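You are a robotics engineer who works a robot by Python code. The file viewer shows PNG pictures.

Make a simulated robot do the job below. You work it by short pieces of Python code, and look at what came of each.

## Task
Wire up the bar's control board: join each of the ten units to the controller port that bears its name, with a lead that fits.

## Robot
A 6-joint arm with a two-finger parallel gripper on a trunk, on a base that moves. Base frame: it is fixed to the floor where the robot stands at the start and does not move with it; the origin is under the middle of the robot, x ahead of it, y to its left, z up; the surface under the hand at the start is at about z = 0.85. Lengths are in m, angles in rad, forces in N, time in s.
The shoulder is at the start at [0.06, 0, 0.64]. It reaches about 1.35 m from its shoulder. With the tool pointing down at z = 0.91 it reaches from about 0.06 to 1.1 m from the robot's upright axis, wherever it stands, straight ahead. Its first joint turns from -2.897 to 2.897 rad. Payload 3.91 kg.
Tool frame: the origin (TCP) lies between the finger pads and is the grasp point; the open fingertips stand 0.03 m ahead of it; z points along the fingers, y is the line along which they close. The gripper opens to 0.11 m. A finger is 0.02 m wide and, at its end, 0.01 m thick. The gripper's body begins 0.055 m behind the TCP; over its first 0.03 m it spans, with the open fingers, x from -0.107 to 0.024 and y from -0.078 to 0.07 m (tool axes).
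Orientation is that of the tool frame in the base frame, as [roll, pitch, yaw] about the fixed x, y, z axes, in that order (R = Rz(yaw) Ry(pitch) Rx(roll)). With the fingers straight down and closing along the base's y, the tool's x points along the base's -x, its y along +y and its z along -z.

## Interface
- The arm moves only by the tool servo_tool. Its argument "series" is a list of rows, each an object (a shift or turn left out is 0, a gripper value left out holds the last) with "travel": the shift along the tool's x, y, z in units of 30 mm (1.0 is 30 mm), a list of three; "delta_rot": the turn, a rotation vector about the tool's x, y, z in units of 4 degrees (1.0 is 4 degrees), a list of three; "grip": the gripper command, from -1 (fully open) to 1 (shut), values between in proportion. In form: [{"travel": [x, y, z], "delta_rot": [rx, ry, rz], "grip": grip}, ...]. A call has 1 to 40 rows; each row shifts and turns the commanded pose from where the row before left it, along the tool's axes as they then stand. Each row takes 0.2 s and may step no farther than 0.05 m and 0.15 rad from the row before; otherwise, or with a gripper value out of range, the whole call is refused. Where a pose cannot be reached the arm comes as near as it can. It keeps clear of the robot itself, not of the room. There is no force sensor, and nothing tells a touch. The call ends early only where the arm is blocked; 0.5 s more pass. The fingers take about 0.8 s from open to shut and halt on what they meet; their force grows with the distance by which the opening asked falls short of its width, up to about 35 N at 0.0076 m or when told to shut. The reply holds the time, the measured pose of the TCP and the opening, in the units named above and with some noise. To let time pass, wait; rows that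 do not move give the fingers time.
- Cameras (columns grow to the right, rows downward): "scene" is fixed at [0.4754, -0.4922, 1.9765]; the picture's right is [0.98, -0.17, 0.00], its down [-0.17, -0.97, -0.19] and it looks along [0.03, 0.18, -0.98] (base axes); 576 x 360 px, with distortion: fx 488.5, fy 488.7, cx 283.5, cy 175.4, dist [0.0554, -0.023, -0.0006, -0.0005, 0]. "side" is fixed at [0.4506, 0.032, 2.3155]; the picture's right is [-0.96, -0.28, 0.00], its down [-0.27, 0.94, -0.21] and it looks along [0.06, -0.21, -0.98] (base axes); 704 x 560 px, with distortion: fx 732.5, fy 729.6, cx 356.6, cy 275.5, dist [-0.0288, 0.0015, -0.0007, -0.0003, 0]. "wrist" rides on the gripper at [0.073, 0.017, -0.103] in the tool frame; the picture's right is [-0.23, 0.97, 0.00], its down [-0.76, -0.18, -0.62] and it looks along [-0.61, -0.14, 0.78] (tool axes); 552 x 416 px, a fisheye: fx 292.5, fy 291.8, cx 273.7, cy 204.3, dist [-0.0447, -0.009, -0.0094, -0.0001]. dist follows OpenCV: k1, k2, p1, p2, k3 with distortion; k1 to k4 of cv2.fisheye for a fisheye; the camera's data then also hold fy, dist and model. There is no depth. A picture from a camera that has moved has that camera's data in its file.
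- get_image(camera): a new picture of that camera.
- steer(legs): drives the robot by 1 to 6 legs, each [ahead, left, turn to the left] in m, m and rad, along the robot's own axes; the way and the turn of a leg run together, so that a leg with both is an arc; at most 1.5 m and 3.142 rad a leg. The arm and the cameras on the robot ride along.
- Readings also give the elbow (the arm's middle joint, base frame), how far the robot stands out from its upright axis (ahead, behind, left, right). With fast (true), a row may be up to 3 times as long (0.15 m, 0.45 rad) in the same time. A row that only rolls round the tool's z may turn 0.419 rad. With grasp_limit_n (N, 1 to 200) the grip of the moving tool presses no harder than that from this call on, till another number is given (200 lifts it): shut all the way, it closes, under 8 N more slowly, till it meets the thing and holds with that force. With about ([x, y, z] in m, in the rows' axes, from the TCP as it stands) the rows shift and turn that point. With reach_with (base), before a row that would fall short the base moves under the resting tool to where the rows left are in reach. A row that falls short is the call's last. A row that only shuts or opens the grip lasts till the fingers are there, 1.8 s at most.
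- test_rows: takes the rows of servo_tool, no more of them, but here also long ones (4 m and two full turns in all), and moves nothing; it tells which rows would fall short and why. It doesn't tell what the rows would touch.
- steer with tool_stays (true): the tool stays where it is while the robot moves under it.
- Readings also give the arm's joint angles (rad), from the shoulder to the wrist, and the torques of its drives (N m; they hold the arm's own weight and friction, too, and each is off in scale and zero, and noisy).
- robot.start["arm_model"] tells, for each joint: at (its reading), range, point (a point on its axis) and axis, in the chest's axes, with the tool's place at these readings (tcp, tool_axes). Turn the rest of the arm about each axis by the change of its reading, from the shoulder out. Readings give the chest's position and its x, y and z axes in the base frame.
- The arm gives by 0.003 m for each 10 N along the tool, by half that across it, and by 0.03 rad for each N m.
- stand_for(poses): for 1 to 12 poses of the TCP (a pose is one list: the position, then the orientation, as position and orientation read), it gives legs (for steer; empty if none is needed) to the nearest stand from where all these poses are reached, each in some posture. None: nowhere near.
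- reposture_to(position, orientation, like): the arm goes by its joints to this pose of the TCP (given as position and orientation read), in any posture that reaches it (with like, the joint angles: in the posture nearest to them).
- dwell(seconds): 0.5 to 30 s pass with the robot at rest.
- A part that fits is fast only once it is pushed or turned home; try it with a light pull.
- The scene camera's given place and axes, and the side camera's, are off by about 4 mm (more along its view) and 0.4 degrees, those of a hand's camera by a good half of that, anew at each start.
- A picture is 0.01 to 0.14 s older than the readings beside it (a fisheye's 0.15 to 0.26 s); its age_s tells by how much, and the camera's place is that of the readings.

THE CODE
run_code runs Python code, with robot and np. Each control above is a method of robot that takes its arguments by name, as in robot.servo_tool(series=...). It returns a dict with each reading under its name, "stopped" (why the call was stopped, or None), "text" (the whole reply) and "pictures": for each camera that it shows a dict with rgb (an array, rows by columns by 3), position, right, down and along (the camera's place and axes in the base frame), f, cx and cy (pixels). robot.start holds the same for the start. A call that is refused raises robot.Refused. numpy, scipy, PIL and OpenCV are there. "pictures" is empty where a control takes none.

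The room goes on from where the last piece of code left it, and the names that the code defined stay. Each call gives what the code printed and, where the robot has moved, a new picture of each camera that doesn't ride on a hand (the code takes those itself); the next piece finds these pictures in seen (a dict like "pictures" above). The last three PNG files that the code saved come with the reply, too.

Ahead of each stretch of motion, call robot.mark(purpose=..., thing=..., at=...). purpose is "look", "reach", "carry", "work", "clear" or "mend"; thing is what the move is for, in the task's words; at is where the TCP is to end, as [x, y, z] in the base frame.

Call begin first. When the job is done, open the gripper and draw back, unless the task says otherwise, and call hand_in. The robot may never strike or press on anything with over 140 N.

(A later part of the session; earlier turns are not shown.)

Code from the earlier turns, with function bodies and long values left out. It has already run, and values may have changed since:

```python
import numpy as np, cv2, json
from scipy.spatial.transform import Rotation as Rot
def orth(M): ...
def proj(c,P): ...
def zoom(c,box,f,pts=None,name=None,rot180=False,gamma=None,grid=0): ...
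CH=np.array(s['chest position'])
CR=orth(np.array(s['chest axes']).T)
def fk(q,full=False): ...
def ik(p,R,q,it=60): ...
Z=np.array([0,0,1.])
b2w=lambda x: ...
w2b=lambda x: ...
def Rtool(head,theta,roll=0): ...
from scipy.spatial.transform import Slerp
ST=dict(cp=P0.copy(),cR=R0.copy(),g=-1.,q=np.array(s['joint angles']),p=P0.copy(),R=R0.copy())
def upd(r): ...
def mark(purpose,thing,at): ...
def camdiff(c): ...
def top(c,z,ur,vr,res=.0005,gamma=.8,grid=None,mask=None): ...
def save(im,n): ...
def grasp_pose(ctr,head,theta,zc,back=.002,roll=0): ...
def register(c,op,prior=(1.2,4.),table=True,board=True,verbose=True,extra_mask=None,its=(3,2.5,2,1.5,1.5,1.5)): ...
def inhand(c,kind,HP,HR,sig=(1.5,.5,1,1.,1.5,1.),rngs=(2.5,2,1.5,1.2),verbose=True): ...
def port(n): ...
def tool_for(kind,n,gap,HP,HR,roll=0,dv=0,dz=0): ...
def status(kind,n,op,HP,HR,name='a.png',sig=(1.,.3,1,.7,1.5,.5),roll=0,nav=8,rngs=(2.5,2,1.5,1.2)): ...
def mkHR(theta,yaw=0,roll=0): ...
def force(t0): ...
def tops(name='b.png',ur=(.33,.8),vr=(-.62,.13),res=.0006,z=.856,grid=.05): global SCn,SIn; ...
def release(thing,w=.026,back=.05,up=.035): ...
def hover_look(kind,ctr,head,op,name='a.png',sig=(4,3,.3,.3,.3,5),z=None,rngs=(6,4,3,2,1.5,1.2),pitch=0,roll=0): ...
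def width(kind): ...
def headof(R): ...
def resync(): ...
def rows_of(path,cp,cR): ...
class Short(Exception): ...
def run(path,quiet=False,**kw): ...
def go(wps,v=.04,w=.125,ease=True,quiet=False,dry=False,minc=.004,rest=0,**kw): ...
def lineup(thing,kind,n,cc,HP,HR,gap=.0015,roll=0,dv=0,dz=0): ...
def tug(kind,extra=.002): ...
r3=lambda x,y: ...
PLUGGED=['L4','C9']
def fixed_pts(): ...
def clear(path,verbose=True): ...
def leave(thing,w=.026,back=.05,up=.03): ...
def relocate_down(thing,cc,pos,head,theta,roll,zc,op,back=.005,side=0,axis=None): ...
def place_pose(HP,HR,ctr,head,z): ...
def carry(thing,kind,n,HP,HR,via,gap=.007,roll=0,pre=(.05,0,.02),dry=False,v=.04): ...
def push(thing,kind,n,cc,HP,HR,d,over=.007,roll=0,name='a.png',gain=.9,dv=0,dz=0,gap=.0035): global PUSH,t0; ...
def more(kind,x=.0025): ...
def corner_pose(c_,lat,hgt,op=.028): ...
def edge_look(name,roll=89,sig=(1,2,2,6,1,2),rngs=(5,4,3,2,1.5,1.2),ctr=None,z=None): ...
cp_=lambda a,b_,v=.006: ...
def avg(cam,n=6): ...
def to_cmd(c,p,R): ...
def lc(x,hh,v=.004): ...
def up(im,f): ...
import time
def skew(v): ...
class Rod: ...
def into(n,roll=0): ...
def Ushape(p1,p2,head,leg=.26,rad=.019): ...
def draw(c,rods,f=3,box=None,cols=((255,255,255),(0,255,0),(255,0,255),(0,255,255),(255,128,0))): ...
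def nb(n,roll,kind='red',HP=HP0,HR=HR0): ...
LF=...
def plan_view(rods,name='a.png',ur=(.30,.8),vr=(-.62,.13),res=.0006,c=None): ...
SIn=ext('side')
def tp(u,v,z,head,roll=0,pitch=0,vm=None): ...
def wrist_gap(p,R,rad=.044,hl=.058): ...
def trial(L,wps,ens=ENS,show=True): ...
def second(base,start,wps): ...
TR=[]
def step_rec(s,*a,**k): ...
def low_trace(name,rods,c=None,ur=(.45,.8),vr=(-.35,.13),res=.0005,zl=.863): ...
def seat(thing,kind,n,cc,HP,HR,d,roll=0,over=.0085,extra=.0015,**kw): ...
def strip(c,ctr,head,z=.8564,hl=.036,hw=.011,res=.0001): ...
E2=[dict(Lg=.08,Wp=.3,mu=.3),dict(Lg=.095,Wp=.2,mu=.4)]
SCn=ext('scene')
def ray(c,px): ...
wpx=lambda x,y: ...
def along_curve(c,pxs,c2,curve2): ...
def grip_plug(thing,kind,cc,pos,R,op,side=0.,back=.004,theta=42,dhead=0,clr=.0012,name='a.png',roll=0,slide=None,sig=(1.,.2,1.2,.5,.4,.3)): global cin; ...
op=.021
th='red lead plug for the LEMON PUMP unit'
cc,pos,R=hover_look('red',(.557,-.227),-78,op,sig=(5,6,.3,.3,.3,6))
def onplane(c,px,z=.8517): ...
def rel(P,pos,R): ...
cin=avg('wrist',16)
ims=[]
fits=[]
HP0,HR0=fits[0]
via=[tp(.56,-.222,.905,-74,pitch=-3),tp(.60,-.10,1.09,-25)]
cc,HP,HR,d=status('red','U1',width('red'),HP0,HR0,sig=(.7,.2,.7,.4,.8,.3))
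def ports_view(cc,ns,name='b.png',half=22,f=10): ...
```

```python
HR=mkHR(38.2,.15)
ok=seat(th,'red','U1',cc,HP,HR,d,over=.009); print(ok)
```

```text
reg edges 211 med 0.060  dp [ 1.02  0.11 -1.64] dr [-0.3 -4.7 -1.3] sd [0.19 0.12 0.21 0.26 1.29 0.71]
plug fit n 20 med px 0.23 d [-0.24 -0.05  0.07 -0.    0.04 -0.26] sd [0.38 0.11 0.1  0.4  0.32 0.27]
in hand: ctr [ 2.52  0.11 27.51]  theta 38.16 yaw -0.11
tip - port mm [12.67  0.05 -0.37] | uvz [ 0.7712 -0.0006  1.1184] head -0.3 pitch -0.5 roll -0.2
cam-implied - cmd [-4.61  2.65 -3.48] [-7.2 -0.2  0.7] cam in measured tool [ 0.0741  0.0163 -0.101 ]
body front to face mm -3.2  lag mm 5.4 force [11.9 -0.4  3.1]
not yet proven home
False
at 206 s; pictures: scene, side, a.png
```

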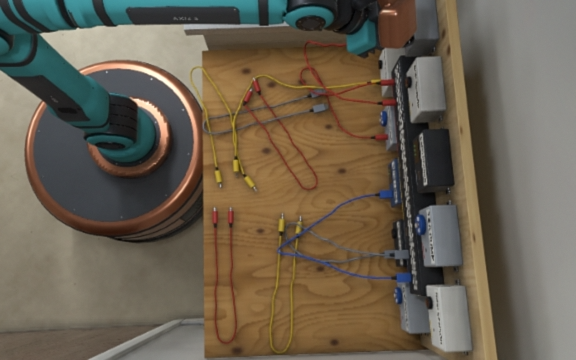

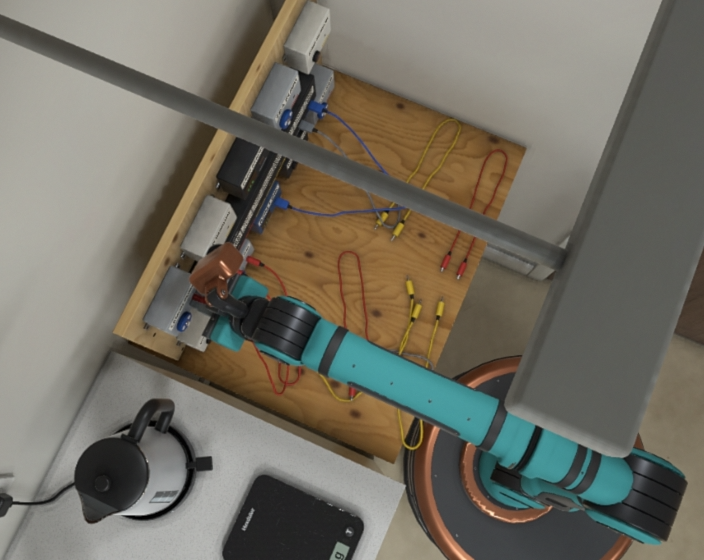

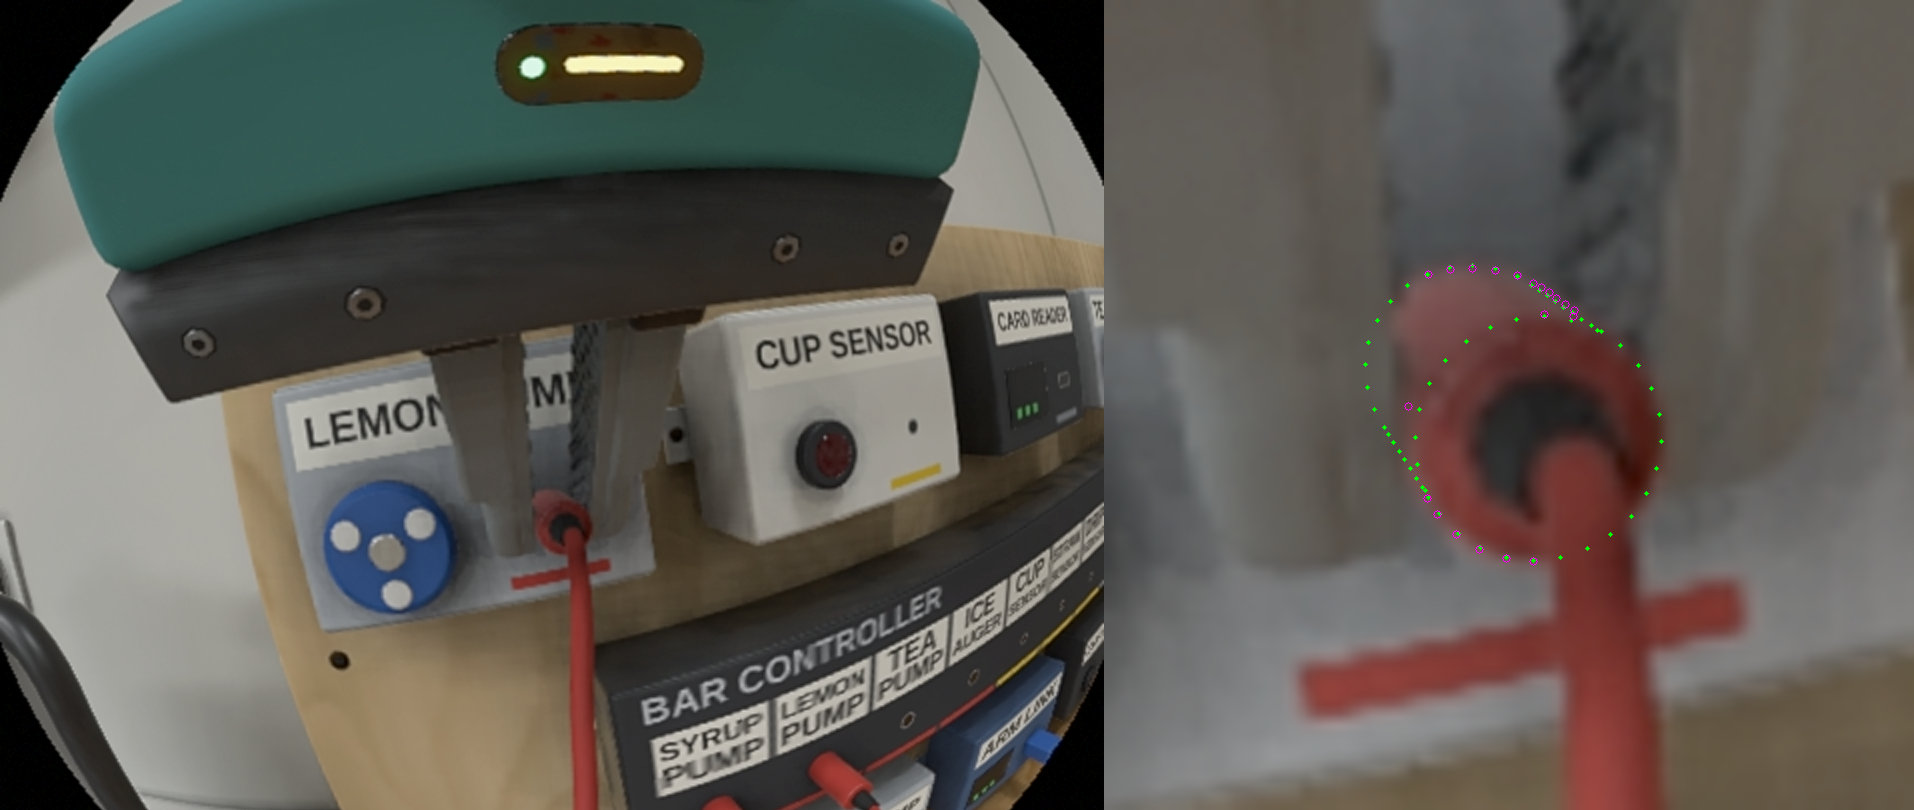

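```python
adv=more('red',.0025)
if adv<.0008: c=tug('red',.0015)
tops('b.png')
```

```text
advanced mm 0.1 lag 7.8 force [18.6 -0.4  3.9]
light pull: hand came back 0.4 mm force [-6.2 -0.2  0.4]
at 209 s; pictures: scene, side, b.png
```

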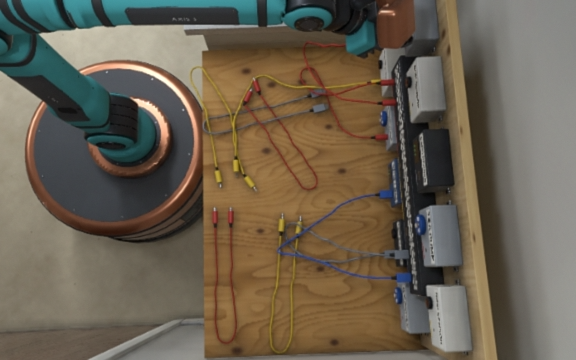

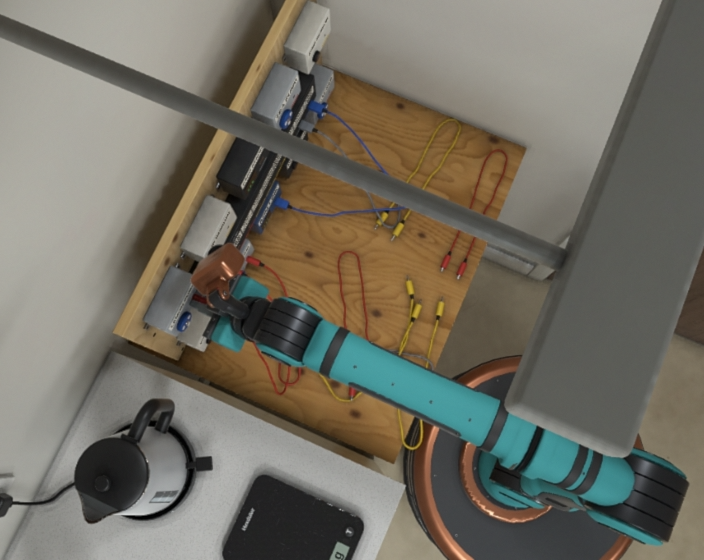

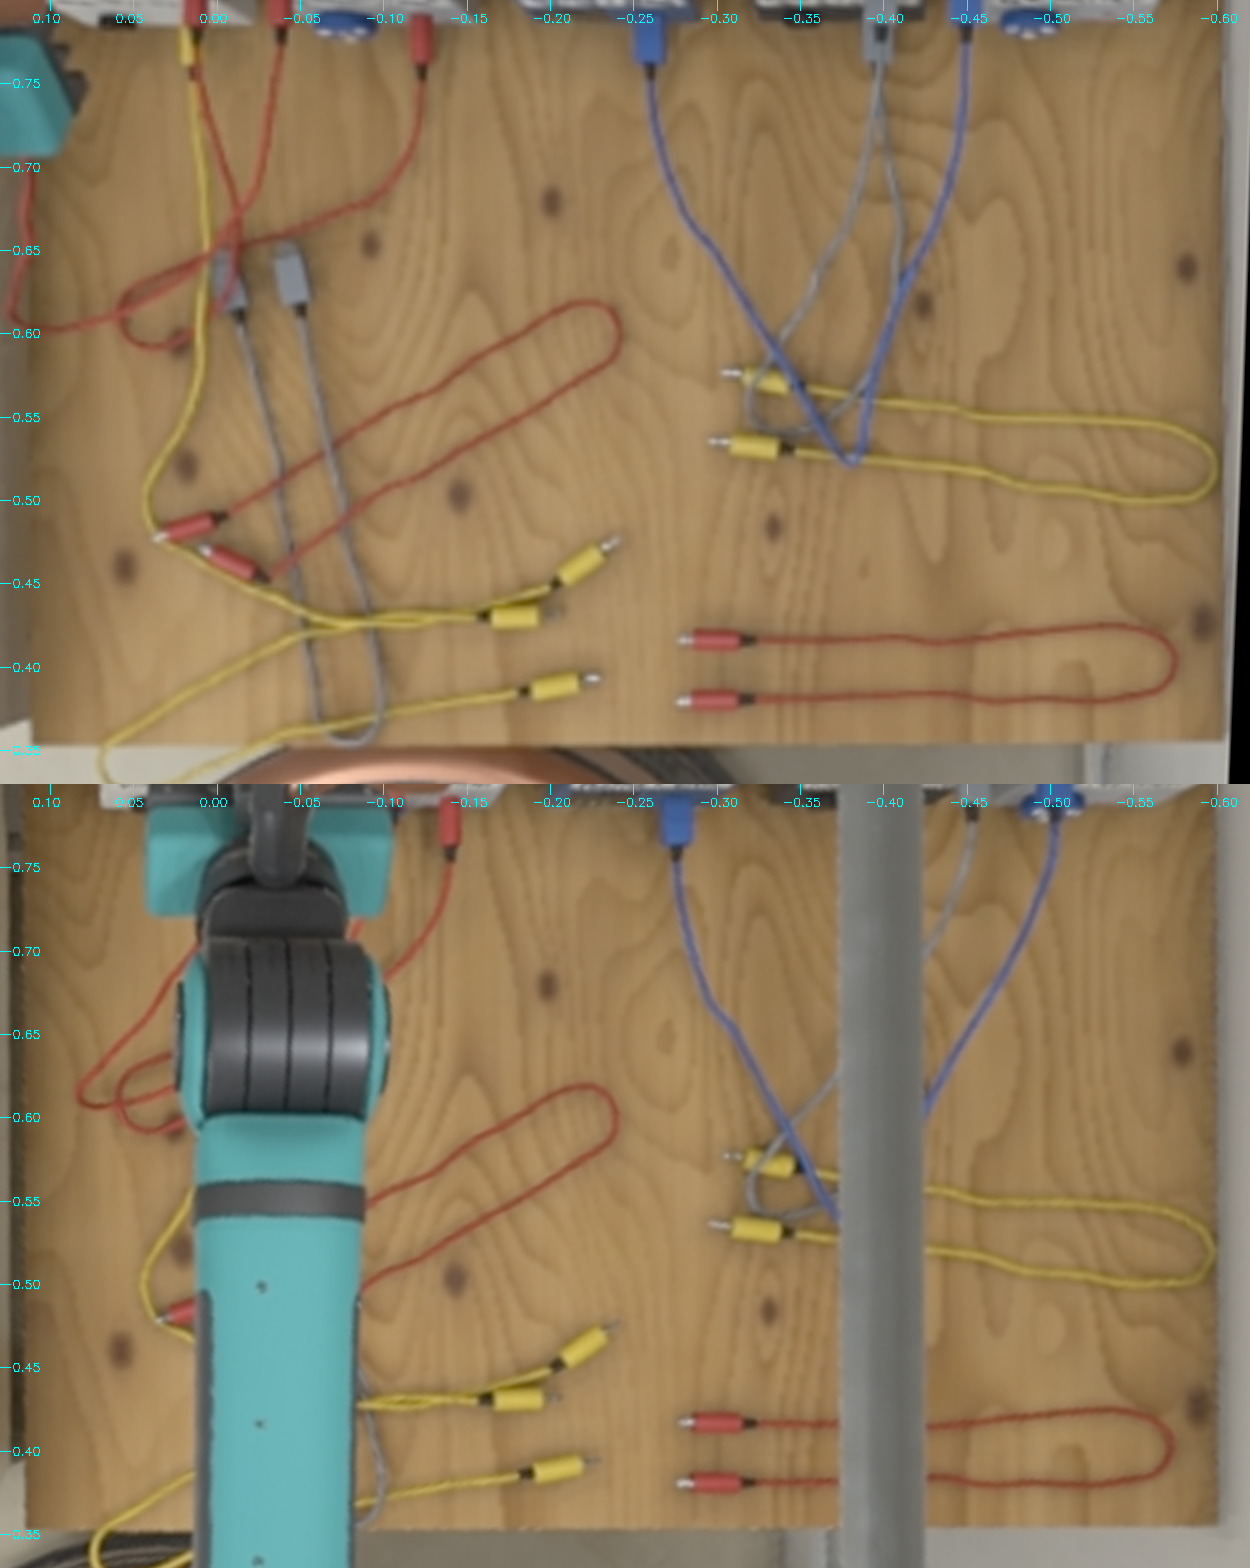

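```python
PLUGGED.append('U1')
base=trial(LF,[(.512,-.19,.90,-50),(.57,-.05,.965,-15,-10),(.645,.012,.935,0,-22)]+into('L1',-22),E2)
st=(.459,-.216,.857,-55); ims=[]
for wps in ([(.47,-.23,.89,-50),(.58,-.27,.97,-20)],[(.47,-.22,.92,-50),(.53,-.20,1.13,-25),(.62,-.26,1.08,0)]):
    for r in base:
        TR.clear(); o=second([r],st,wps+into('C6')); ims.append(low_trace('a',o,ur=(.38,.8),vr=(-.35,.1),res=.00055))
save(np.vstack([np.hstack(ims[:2]),np.hstack(ims[2:])]),'a.png')
```

```text
0.467 -0.219 z0.856 h-83 ; 0.461 -0.220 z0.856 h-96  tips [[0.5, 0.07, 0.85], [0.5, 0.07, 0.85]]
tip [ 0.554 -0.165  0.852] legs at u=.63: [[0.627, -0.209, 0.883], [0.628, -0.084, 0.852]]
tip [ 0.55  -0.165  0.852] legs at u=.63: [[0.633, -0.217, 0.903], [0.626, -0.087, 0.86]]
tip [ 0.554 -0.165  0.852] legs at u=.63: [[0.627, -0.209, 0.883], [0.628, -0.084, 0.852]]
tip [ 0.55  -0.165  0.852] legs at u=.63: [[0.633, -0.217, 0.903], [0.626, -0.087, 0.86]]
at 209 s; pictures: a.png
```

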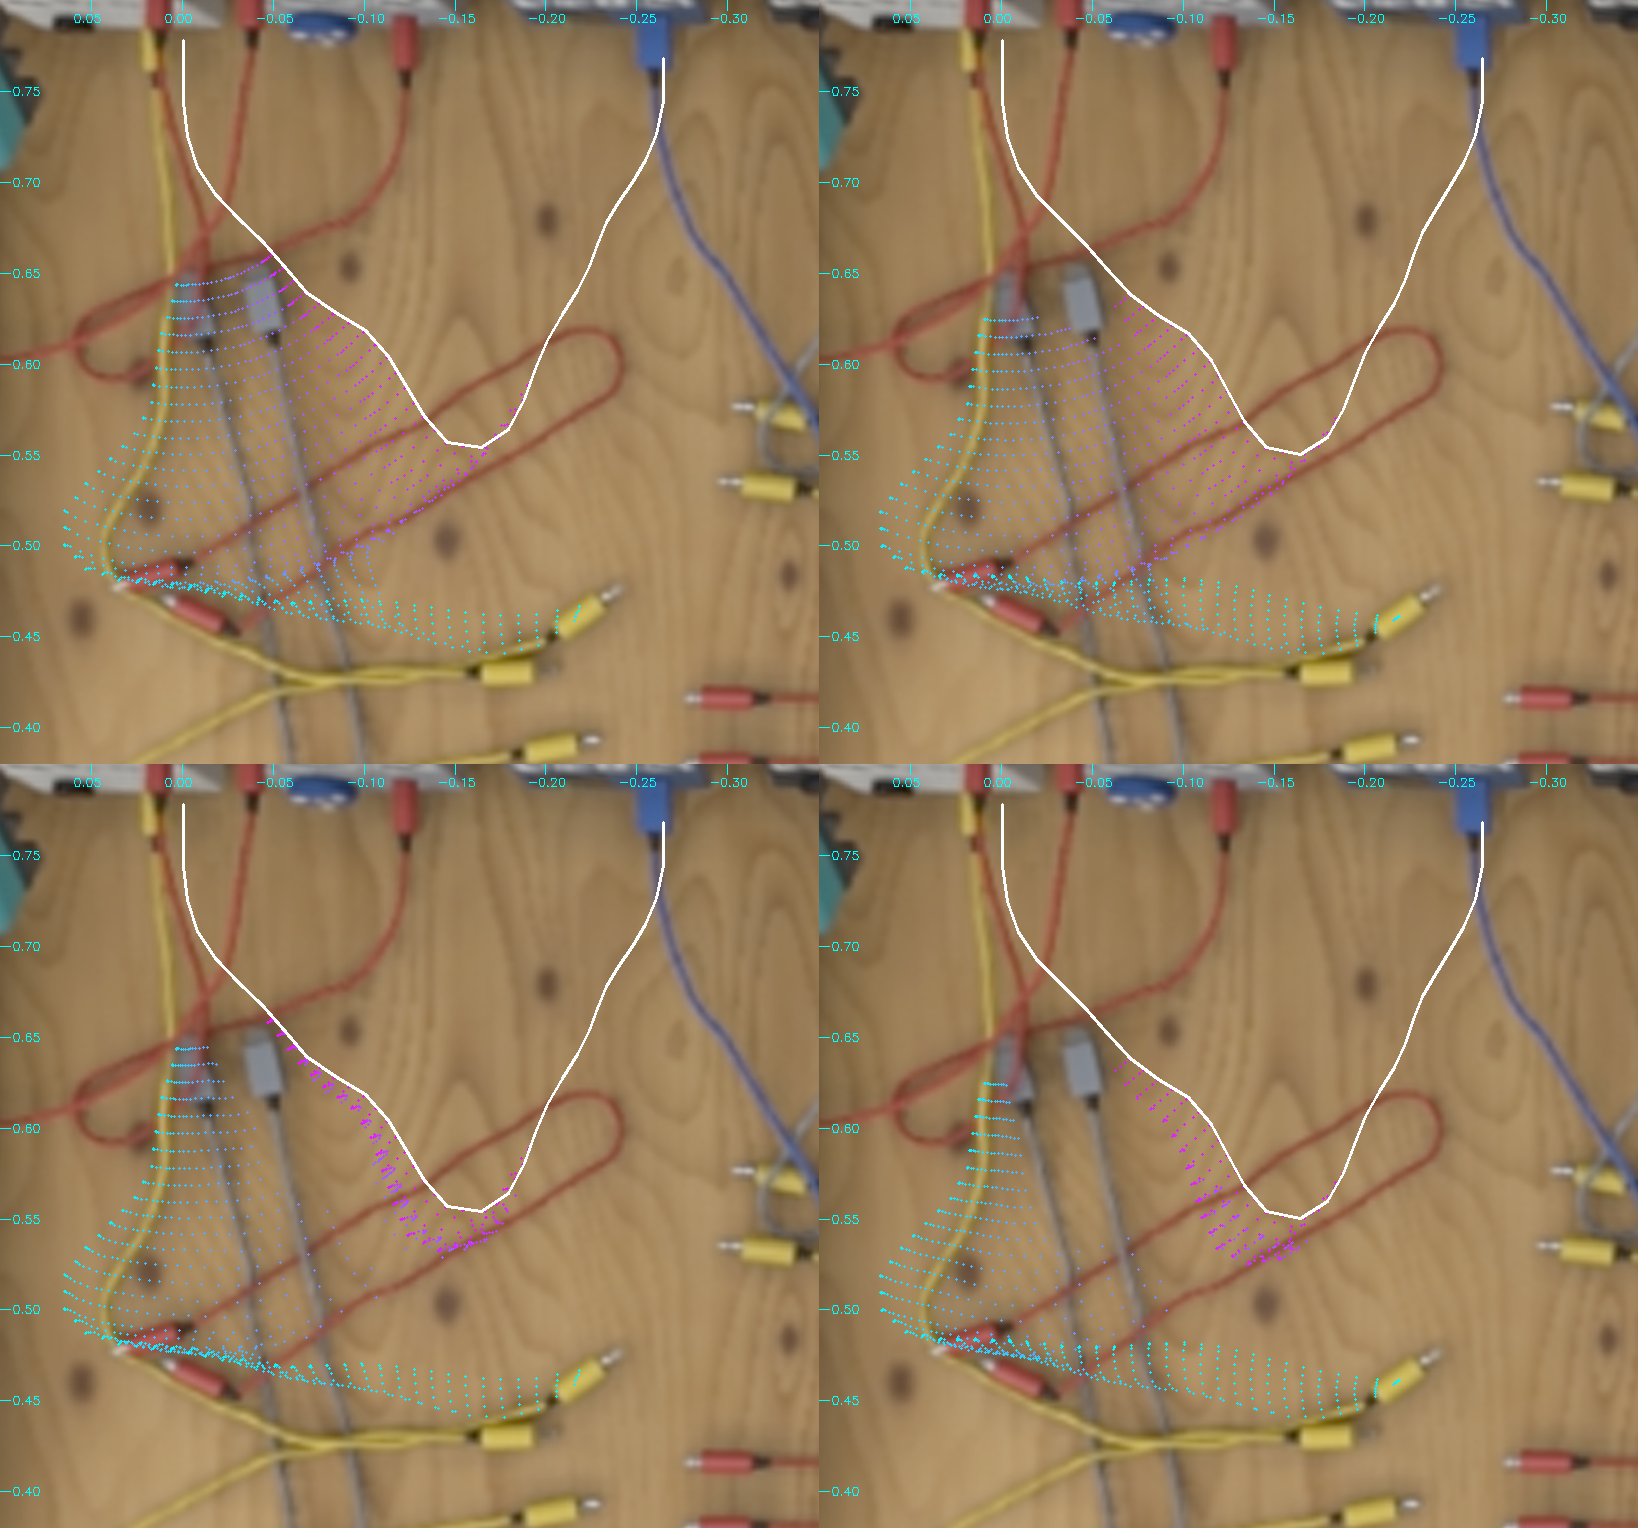

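```python
def q6of(u,v,h,roll=0):
    p,R=grasp_pose((u,v),h,42,.852,back=.004,roll=roll); q0=np.array([.5,0,0,2.,np.sign(h)*.9,1.2,-np.sign(h)*1.6]); q,e=ik(p,R,q0); return q[5] if e<1e-3 else np.nan
for u,v in((.38,-.297),(.42,-.297),(.47,-.25),(.55,-.32),(.48,.01),(.6,-.06),(.42,-.2)):
    print((u,v),' '.join('%d:%.2f'%(h,q6of(u,v,h)) for h in(-160,-140,-120,-100,80,90,100,110,120,130)))
LC=[(.417,-.297),(.4165,-.32),(.418,-.40),(.415,-.44),(.42,-.48),(.425,-.54),(.419,-.567),(.403,-.575),(.387,-.566),(.381,-.53),(.38,-.47),(.383,-.42),(.38,-.35),(.379,-.297)]
LE=[(.533,-.322),(.53,-.345),(.523,-.40),(.516,-.46),(.506,-.49),(.50,-.55),(.504,-.585),(.521,-.598),(.538,-.588),(.546,-.56),(.55,-.46),(.558,-.42),(.566,-.36),(.572,-.33)]
E3=[dict(Lg=.08,Wp=.3,mu=.3),dict(Lg=.085,Wp=.5,mu=.45),dict(Lg=.095,Wp=.3,mu=.35)]
t1=time.time()
print('C1->L5'); c1=trial(LC,[(.42,-.30,.90,85),(.52,-.42,.98,30),(.62,-.52,.96,0,-20)]+into('L5',-20),E3)
print('C1->high left->C4'); c2=trial(LC,[(.425,-.285,.91,85),(.48,-.20,1.15,45),(.55,-.08,1.22,10),(.62,-.15,1.1,0)]+into('C4'),E3)
print('E2->C7'); e1=trial(LE,[(.51,-.315,.89,85),(.53,-.30,1.0,50),(.63,-.31,1.05,10)]+into('C7'),E3)
print('E2->U5'); e2=trial(LE,[(.51,-.325,.89,85),(.52,-.40,1.05,45),(.62,-.51,1.14,5,-15)]+into('U5',-20),E3)
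print(time.time()-t1); plan_view([c1[0],c1[1],c2[0],c2[1],e1[0],e1[1],e2[0],e2[1]],c=SCn)
```

```text
(0.38, -0.297) -160:1.70 -140:1.55 -120:1.36 -100:1.13 80:1.75 90:1.81 100:1.85 110:1.89 120:1.92 130:1.93
(0.42, -0.297) -160:1.72 -140:1.57 -120:1.38 -100:1.14 80:1.73 90:1.79 100:1.84 110:1.89 120:1.92 130:1.94
(0.47, -0.25) -160:1.78 -140:1.63 -120:1.45 -100:1.23 80:1.67 90:1.74 100:1.80 110:1.86 120:1.90 130:1.93
(0.55, -0.32) -160:1.79 -140:1.62 -120:1.41 -100:1.16 80:1.69 90:1.77 100:1.84 110:1.91 120:1.96 130:1.99
(0.48, 0.01) -160:1.90 -140:1.84 -120:1.73 -100:1.59 80:1.41 90:1.50 100:1.59 110:1.66 120:1.73 130:1.79
(0.6, -0.06) -160:1.93 -140:1.82 -120:1.67 -100:1.48 80:1.43 90:1.53 100:1.62 110:1.71 120:1.78 130:1.85
(0.42, -0.2) -160:1.79 -140:1.66 -120:1.51 -100:1.31 80:1.66 90:1.73 100:1.79 110:1.84 120:1.87 130:1.90
C1->L5
0.377 -0.302 z0.856 h108 ; 0.380 -0.298 z0.855 h95 ; 0.376 -0.308 z0.856 h115  tips [[0.49, -0.56, 0.85], [0.49, -0.56, 0.85], [0.49, -0.57, 0.85]]
C1->high left->C4
0.351 -0.361 z0.846 h-142 ; 0.348 -0.323 z0.839 h-150 ; 0.346 -0.328 z0.847 h-148  tips [[0.55, -0.16, 0.85], [0.56, -0.15, 0.85], [0.56, -0.15, 0.85]]
E2->C7
0.631 -0.337 z0.856 h73 ; 0.586 -0.330 z0.855 h96 ; 0.705 -0.382 z0.856 h3  tips [[0.53, -0.28, 0.85], [0.53, -0.29, 0.86], [0.55, -0.22, 0.86]]
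E2->U5
0.579 -0.329 z0.856 h104 ; 0.580 -0.331 z0.855 h93 ; 0.581 -0.331 z0.856 h112  tips [[0.66, -0.58, 0.89], [0.65, -0.58, 0.89], [0.64, -0.58, 0.9]]
23.12304186820984
at 209 s; pictures: a.png
```

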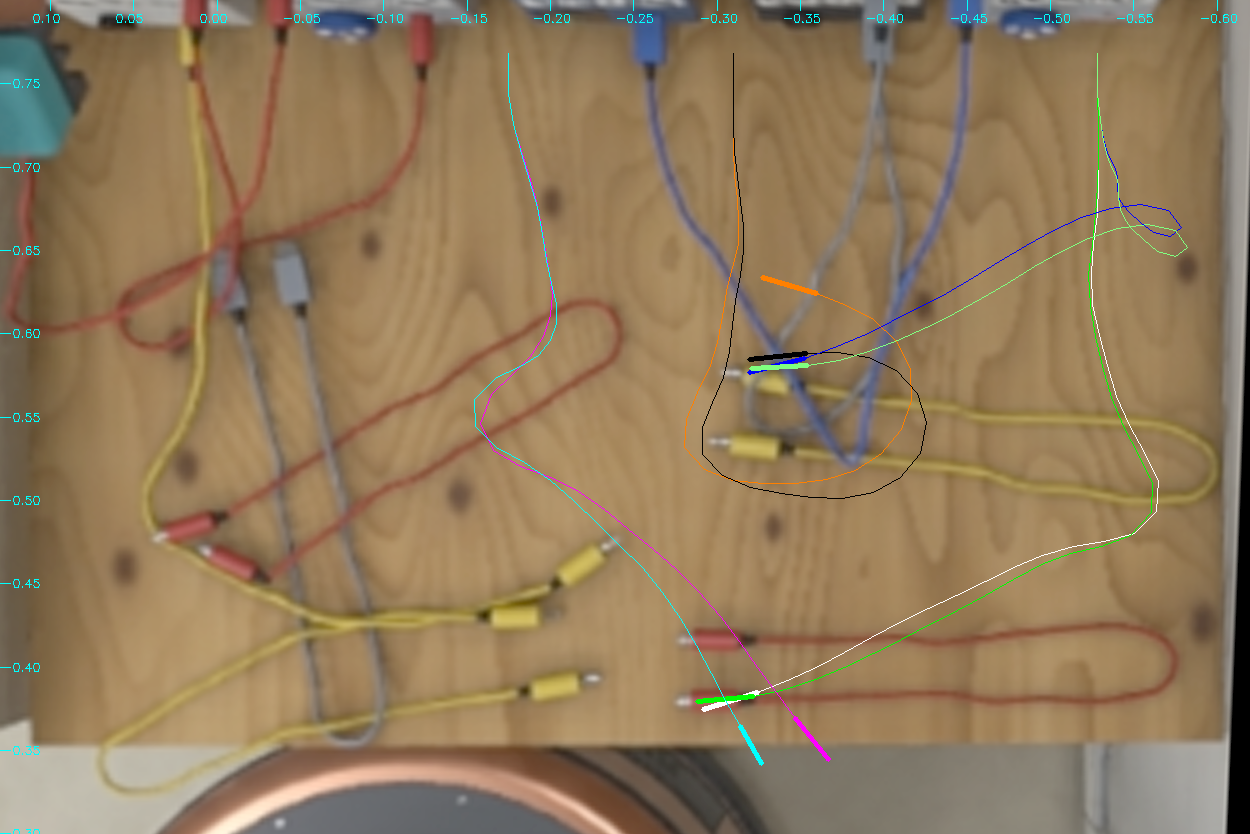

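```python
t1=time.time()
print('C2->L5'); c3=trial(LC[::-1],[(.385,-.30,.90,85),(.50,-.42,1.0,30),(.62,-.52,.96,0,-20)]+into('L5',-20),E3)
def sec(base,wps):
    out=[]
    for r in base:
        o=r.other(); r=r.copy(); r.flip(); h=r.grab(); r.move(wps); out.append(r); print('tip',r.X[15].round(3))
    return out
ice=sec(c3[:2],[(.43,-.29,.92,90),(.52,-.25,1.10,40),(.62,-.19,1.07,5)]+into('C4'))
drip=sec(e2[:2],[(.57,-.31,.875,90),(.47,-.33,.90,70),(.50,-.34,1.08,30),(.62,-.32,1.07,5)]+into('C7'))
for r in (ice[0],drip[0],drip[1]): print(r.X[::2].round(3).tolist())
print(time.time()-t1); plan_view(ice+drip+c3[:2],c=SCn)
```

```text
C2->L5
0.417 -0.308 z0.856 h119 ; 0.420 -0.300 z0.855 h109 ; 0.418 -0.313 z0.856 h125  tips [[0.52, -0.54, 0.85], [0.52, -0.54, 0.85], [0.52, -0.54, 0.85]]
tip [ 0.595 -0.33   0.864]
tip [ 0.595 -0.331  0.864]
tip [ 0.66  -0.501  0.885]
tip [ 0.65  -0.501  0.89 ]
[[0.768, -0.175, 0.995], [0.727, -0.18, 0.987], [0.702, -0.198, 0.965], [0.685, -0.219, 0.938], [0.67, -0.245, 0.916], [0.652, -0.276, 0.903], [0.629, -0.304, 0.893], [0.599, -0.324, 0.88], [0.606, -0.339, 0.852], [0.632, -0.366, 0.855], [0.651, -0.399, 0.859], [0.665, -0.434, 0.864], [0.678, -0.468, 0.873], [0.697, -0.499, 0.883], [0.726, -0.522, 0.893], [0.778, -0.529, 0.896]]
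[[0.768, -0.31, 0.995], [0.727, -0.316, 0.988], [0.705, -0.336, 0.966], [0.693, -0.364, 0.944], [0.688, -0.395, 0.924], [0.689, -0.428, 0.907], [0.689, -0.461, 0.89], [0.675, -0.493, 0.879], [0.654, -0.5, 0.902], [0.664, -0.497, 0.937], [0.675, -0.501, 0.972], [0.687, -0.511, 1.007], [0.697, -0.52, 1.041], [0.708, -0.524, 1.077], [0.728, -0.528, 1.108], [0.778, -0.529, 1.118]]
[[0.768, -0.31, 0.995], [0.727, -0.316, 0.989], [0.704, -0.337, 0.969], [0.689, -0.365, 0.949], [0.684, -0.396, 0.93], [0.683, -0.429, 0.913], [0.681, -0.463, 0.896], [0.666, -0.493, 0.884], [0.644, -0.498, 0.906], [0.656, -0.496, 0.941], [0.668, -0.5, 0.976], [0.681, -0.51, 1.01], [0.693, -0.52, 1.044], [0.705, -0.524, 1.079], [0.727, -0.528, 1.109], [0.778, -0.529, 1.118]]
12.858162879943848
at 209 s; pictures: a.png
```

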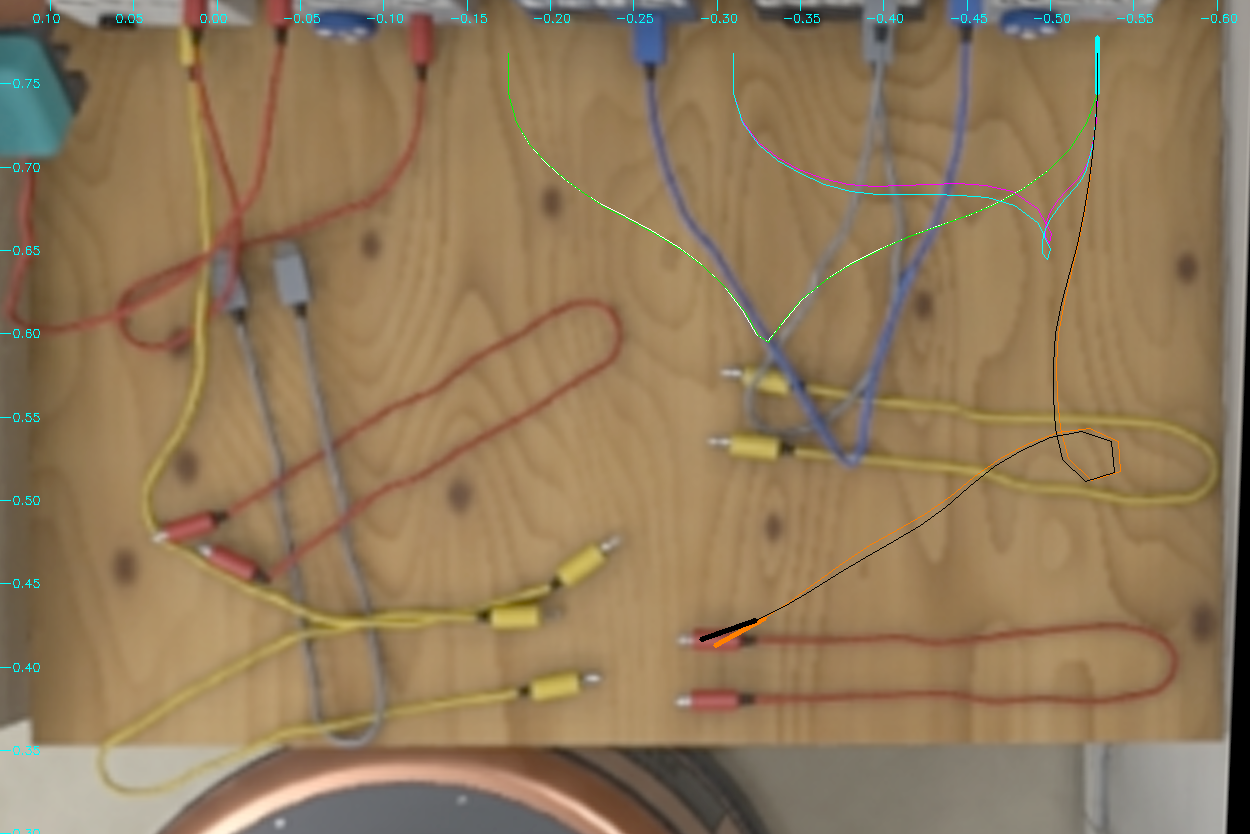

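```python
def feasible(u,v,h,roll=0,theta=42):
    p,R=grasp_pose((u,v),h,theta,.852,back=.004,roll=roll); s=np.sign(h)
    poses=[(b2w([.6,-.1,1.12]),Rtool(0,42)),(p+Z*.12,Rtool(h/2,theta)),(p+Z*.04,R),(p,R)]; P=[]; p0,R0=ST['cp'],ST['cR']
    for p1,R1 in poses:
        sl=Slerp([0,1],Rot.from_matrix([R0,R1])); P+=[(p0+(p1-p0)*t,sl(t).as_matrix(),ST['g']) for t in np.arange(1,7)/6]; p0,R0=p1,R1
    t=robot.test_rows(series=rows_of(P,ST['cp'],ST['cR']))['text']; q=ST['q']
    for a,b_,_ in P: q,e=ik(a,b_,q)
    return ('every row is in reach' in t),round(q[5],2)
for u,v in((.379,-.297),(.418,-.305),(.578,-.33)):
    for ro,thh in((0,42),(-7,42),(-7,45)):
        print((u,v),ro,thh,[(h,)+tuple(map(float,feasible(u,v,h,ro,thh))) for h in(90,100,110,120,130)])
```

```text
(0.379, -0.297) 0 42 [(90, 1.0, 1.81), (100, 0.0, 1.85), (110, 0.0, 1.89), (120, 0.0, 1.92), (130, 0.0, 1.93)]
(0.379, -0.297) -7 42 [(90, 1.0, 1.78), (100, 0.0, 1.83), (110, 0.0, 1.87), (120, 0.0, 1.91), (130, 0.0, 1.93)]
(0.379, -0.297) -7 45 [(90, 1.0, 1.74), (100, 0.0, 1.79), (110, 0.0, 1.84), (120, 0.0, 1.87), (130, 0.0, 1.89)]
(0.418, -0.305) 0 42 [(90, 1.0, 1.8), (100, 0.0, 1.85), (110, 0.0, 1.89), (120, 0.0, 1.92), (130, 0.0, 1.94)]
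(0.418, -0.305) -7 42 [(90, 1.0, 1.76), (100, 0.0, 1.82), (110, 0.0, 1.87), (120, 0.0, 1.91), (130, 0.0, 1.94)]
(0.418, -0.305) -7 45 [(90, 1.0, 1.72), (100, 0.0, 1.78), (110, 0.0, 1.83), (120, 0.0, 1.87), (130, 0.0, 1.9)]
(0.578, -0.33) 0 42 [(90, 1.0, 1.78), (100, 1.0, 1.85), (110, 0.0, 1.92), (120, 0.0, 1.97), (130, 0.0, 2.01)]
(0.578, -0.33) -7 42 [(90, 1.0, 1.73), (100, 1.0, 1.81), (110, 0.0, 1.89), (120, 0.0, 1.95), (130, 0.0, 1.99)]
(0.578, -0.33) -7 45 [(90, 1.0, 1.69), (100, 1.0, 1.77), (110, 0.0, 1.84), (120, 0.0, 1.9), (130, 0.0, 1.95)]
at 209 s; pictures: scene, side
```

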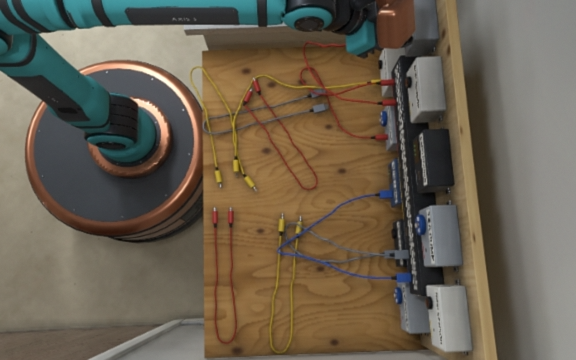

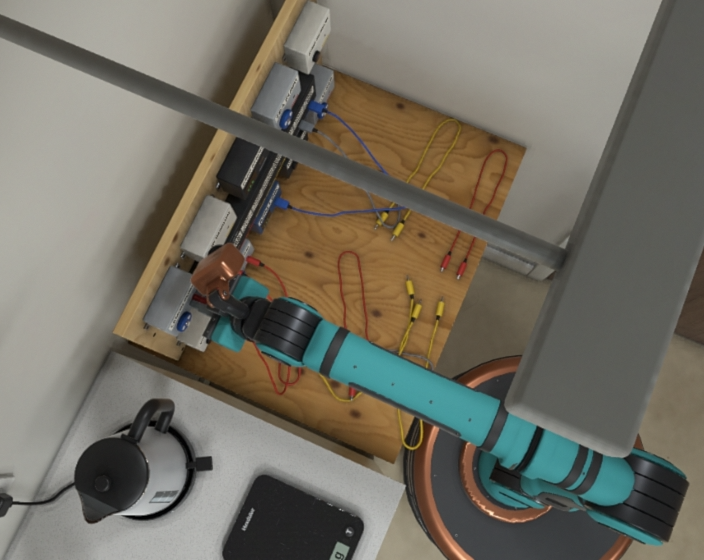

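```python
def lim(u,v,s,roll=0,theta=42):
    lo,hi=80,170
    if not feasible(u,v,s*lo,roll,theta)[0]: return None
    while hi-lo>3:
        m=(lo+hi)/2
        if feasible(u,v,s*m,roll,theta)[0]: lo=m
        else: hi=m
    return int(s*lo)
t1=time.time()
for u,v in((.379,-.297),(.418,-.305),(.578,-.33),(.48,.01)):
    print((u,v),[(ro,thh,lim(u,v,1,ro,thh)) for ro,thh in((0,42),(7,42),(0,36))])
for u,v in((.42,-.33),(.40,-.2),(.52,-.28)):
    print((u,v),[(ro,thh,lim(u,v,-1,ro,thh)) for ro,thh in((0,42),(-7,42))])
print(time.time()-t1, {k:ST['r'][k] for k in ST['r'] if k not in('pictures','text')})
```

```text
(0.379, -0.297) [(0, 42, 94), (7, 42, 94), (0, 36, 85)]
(0.418, -0.305) [(0, 42, 96), (7, 42, 96), (0, 36, 88)]
(0.578, -0.33) [(0, 42, 102), (7, 42, 102), (0, 36, 99)]
(0.48, 0.01) [(0, 42, 136), (7, 42, 139), (0, 36, 130)]
(0.42, -0.33) [(0, 42, -167), (-7, 42, -167)]
(0.4, -0.2) [(0, 42, -167), (-7, 42, -167)]
(0.52, -0.28) [(0, 42, -167), (-7, 42, -167)]
44.04587697982788 {'stopped': None, 't': 208.6, 'position': [0.743, -0.1032, 1.1387], 'orientation': [-3.137, 0.903, 3.003], 'opening': 0.0117, 'joint angles': [0.154, -0.115, 0.0, 1.709, 0.01, 0.641, -0.017], 'joint torques': [1.62, -20.93, -0.5, -18.89, -0.22, -0.43, 0.06], 'elbow': [0.0402, 0.0011, 1.2333], "joints allow a turn about the tool's z of": [2.967, -2.967], 'robot x, y, heading': [0.0014, 0.0001, 0.002], 'stands out': [0.774, 0.305, 0.305, 0.305], 'chest position': [0.0623, -0.0004, 0.64], 'chest axes': [[1.0, 0.0, -0.0027], [0.0, 1.0, 0.0003], [0.0027, -0.0003, 1.0]]}
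at 209 s; pictures: scene, side
```

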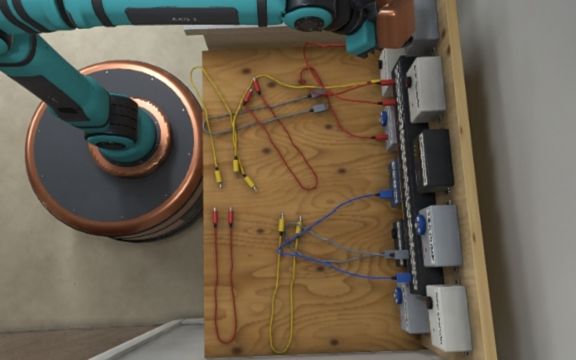

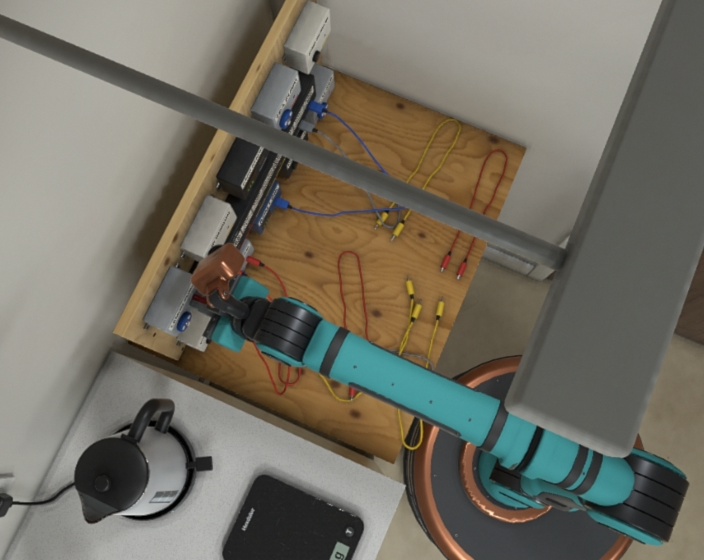

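```python
a=top(SCn,0.0,(-.45,.55),(-.85,.35),.0014,.7,grid=.1); b_=top(SIn,0.0,(-.45,.55),(-.85,.35),.0014,.7,grid=.1)
for im in(a,b_):
    im=np.ascontiguousarray(im)
for im in(a,b_):
    for v0,col in((0,(0,255,0)),(-.22,(255,0,255))): cv2.circle(im,(int((.35-v0)/.0014),int((.55+(.008 if v0 else 0))/.0014)),int(.305/.0014),col,1)
save(np.hstack([a,b_]),'a.png')
```

```text
at 209 s; pictures: a.png
```

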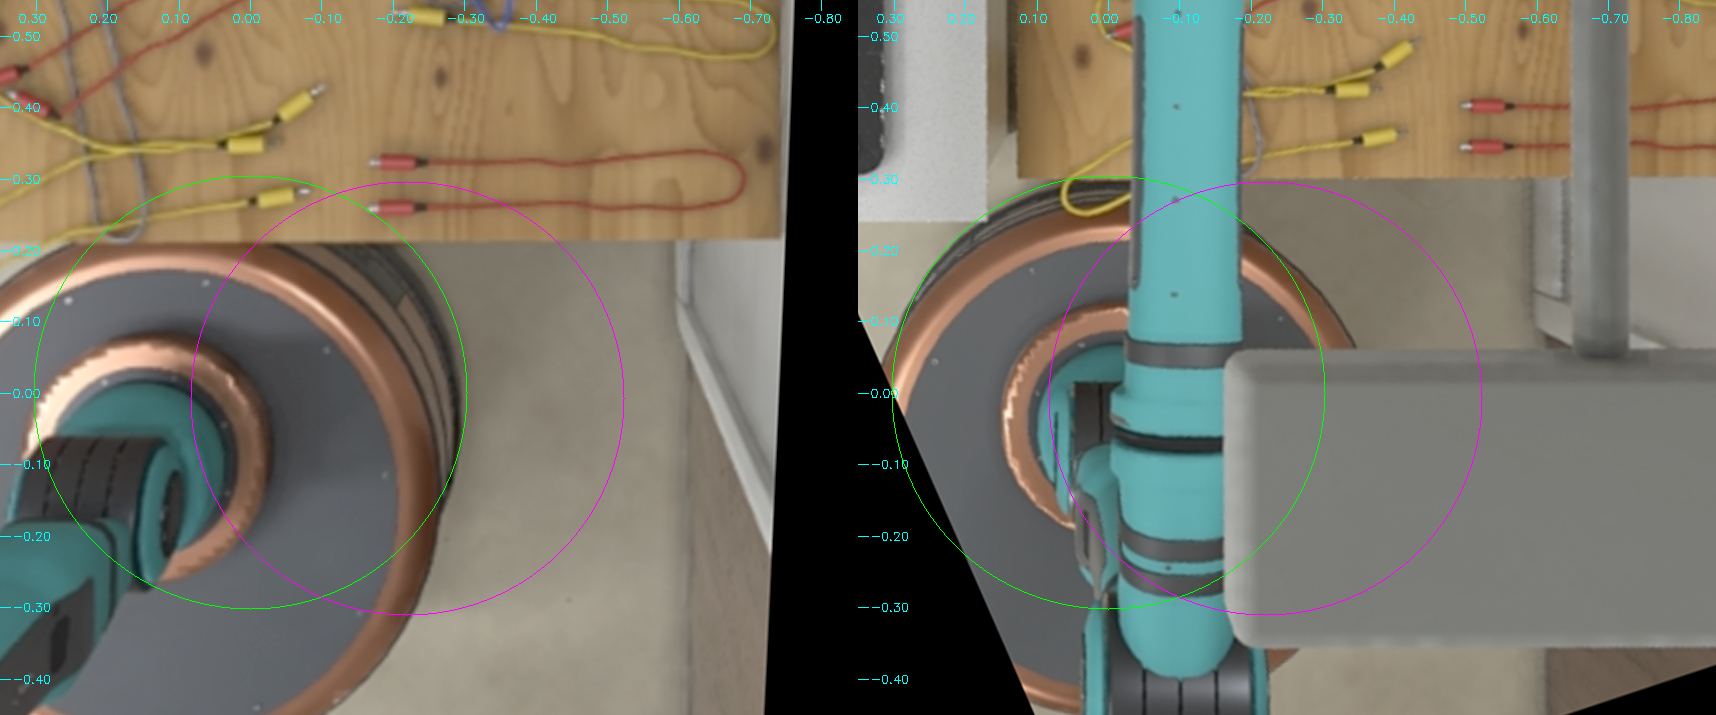

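```python
op=.022; th='red lead plug for the ICE AUGER unit'
leave('red lead plug in the LEMON PUMP unit',op,back=.09,up=.03)
p,R=grasp_pose((.417,-.297),90,42,.851+.002,back=.004); mark('reach',th,p)
r0=ST['r']; CH0,CR0=CH.copy(),CR.copy(); print(CH0,CR0)
dlt=b2w([-.008,-.22,0]); r=robot.steer(legs=[[float(dlt[0]),float(dlt[1]),0.]]); print(r['text']); upd(r)
```

```text
opening 0.0215 t 209.8 None
[ 0.0619 -0.0004  0.6399] [[ 1.      0.      0.0026]
 [ 0.      1.     -0.0006]
 [-0.0026  0.0006  1.    ]]
t: 213.0
position: [0.6161, -0.3058, 1.1685]
orientation: [-3.137, 0.9, 3.004]
opening: 0.0215
joint angles: [0.155, -0.258, 0.0, 1.78, 0.012, 0.716, -0.021]
joint torques: [1.63, -11.82, -0.32, -18.82, -0.44, -0.85, 0.08]
elbow: [-0.0826, -0.1975, 1.224]
robot x, y, heading: [-0.0408, -0.2143, -0.0]
stands out: [0.686, 0.305, 0.305, 0.305]
chest position: [0.0222, -0.214, 0.6393]
chest axes: [[1.0, -0.0009, -0.0019], [0.0009, 1.0, -0.0003], [0.0019, 0.0003, 1.0]]
at 213 s; pictures: scene, side
```

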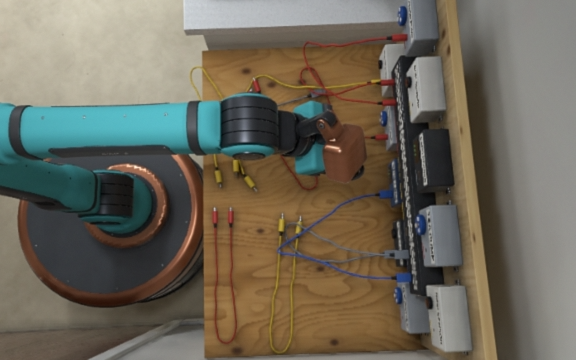

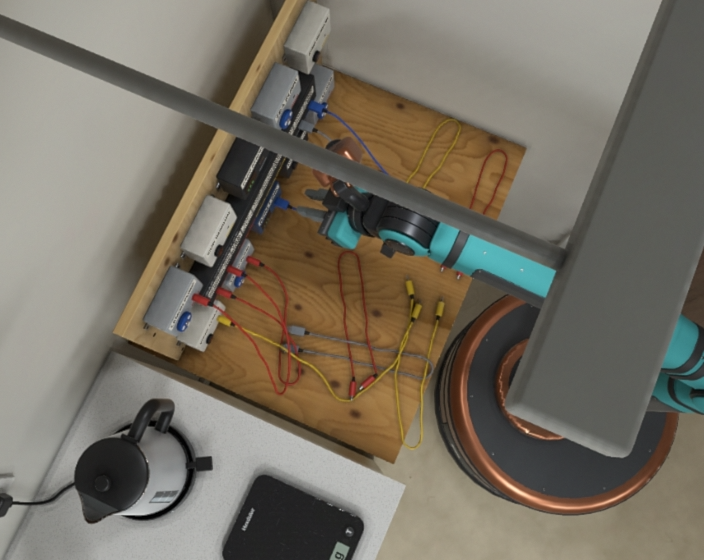

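```python
rs=[robot.get_image(camera='wrist') for _ in range(10)]; print([k for k in rs[0] if k not in('text',)])
try:
    CH=np.mean([x['chest position'] for x in rs],0); CR=orth(np.mean([x['chest axes'] for x in rs],0).T)
except KeyError:
    CH=np.array(r['chest position']); CR=orth(np.array(r['chest axes']).T)
print(CH,CR.round(4)); cp_old=ST['cp'].copy()
ST['cp']=cp_old+(CH-CH0)*[1,1,0]
print('cmd',w2b(ST['cp']),'read',w2b(ST['p']),'fk',w2b(fk(ST['q'])[0]))
c=avg('wrist',10); cc=register(c,op,prior=(4,8),table=True,its=(5,4,3,2,1.5,1.5,1.5)); camdiff(cc)
save((255*(up(c['rgb'],2)/255.)**.8).astype(np.uint8)[::-1,::-1],'a.png')
print([(uv,lim(*uv,1)) for uv in((.379,-.297),(.418,-.305),(.578,-.33))])
```

```text
['stopped', 'taken', 'pictures']
[ 0.0222 -0.214   0.6393] [[ 1.      0.0009  0.0019]
 [-0.0009  1.      0.0003]
 [-0.0019 -0.0003  1.    ]]
cmd [ 0.6491 -0.2203  1.1711] read [ 0.6523 -0.2182  1.1685] fk [ 0.648  -0.2175  1.1714]
reg edges 369 med 0.070 wood 1315 ncc 0.58  dp [-0.03 -2.69 -1.08] dr [ 2.7 -4.5 -0.3] sd [0.27 0.23 0.39 0.3  1.6  0.71]
cam-implied - cmd [ 2.84 -0.1  -4.22] [-5.7 -9.9 -0.4] cam in measured tool [ 0.0749  0.0148 -0.1019]
[((0.379, -0.297), 119), ((0.418, -0.305), 122), ((0.578, -0.33), 125)]
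at 213 s; pictures: scene, side, a.png
```

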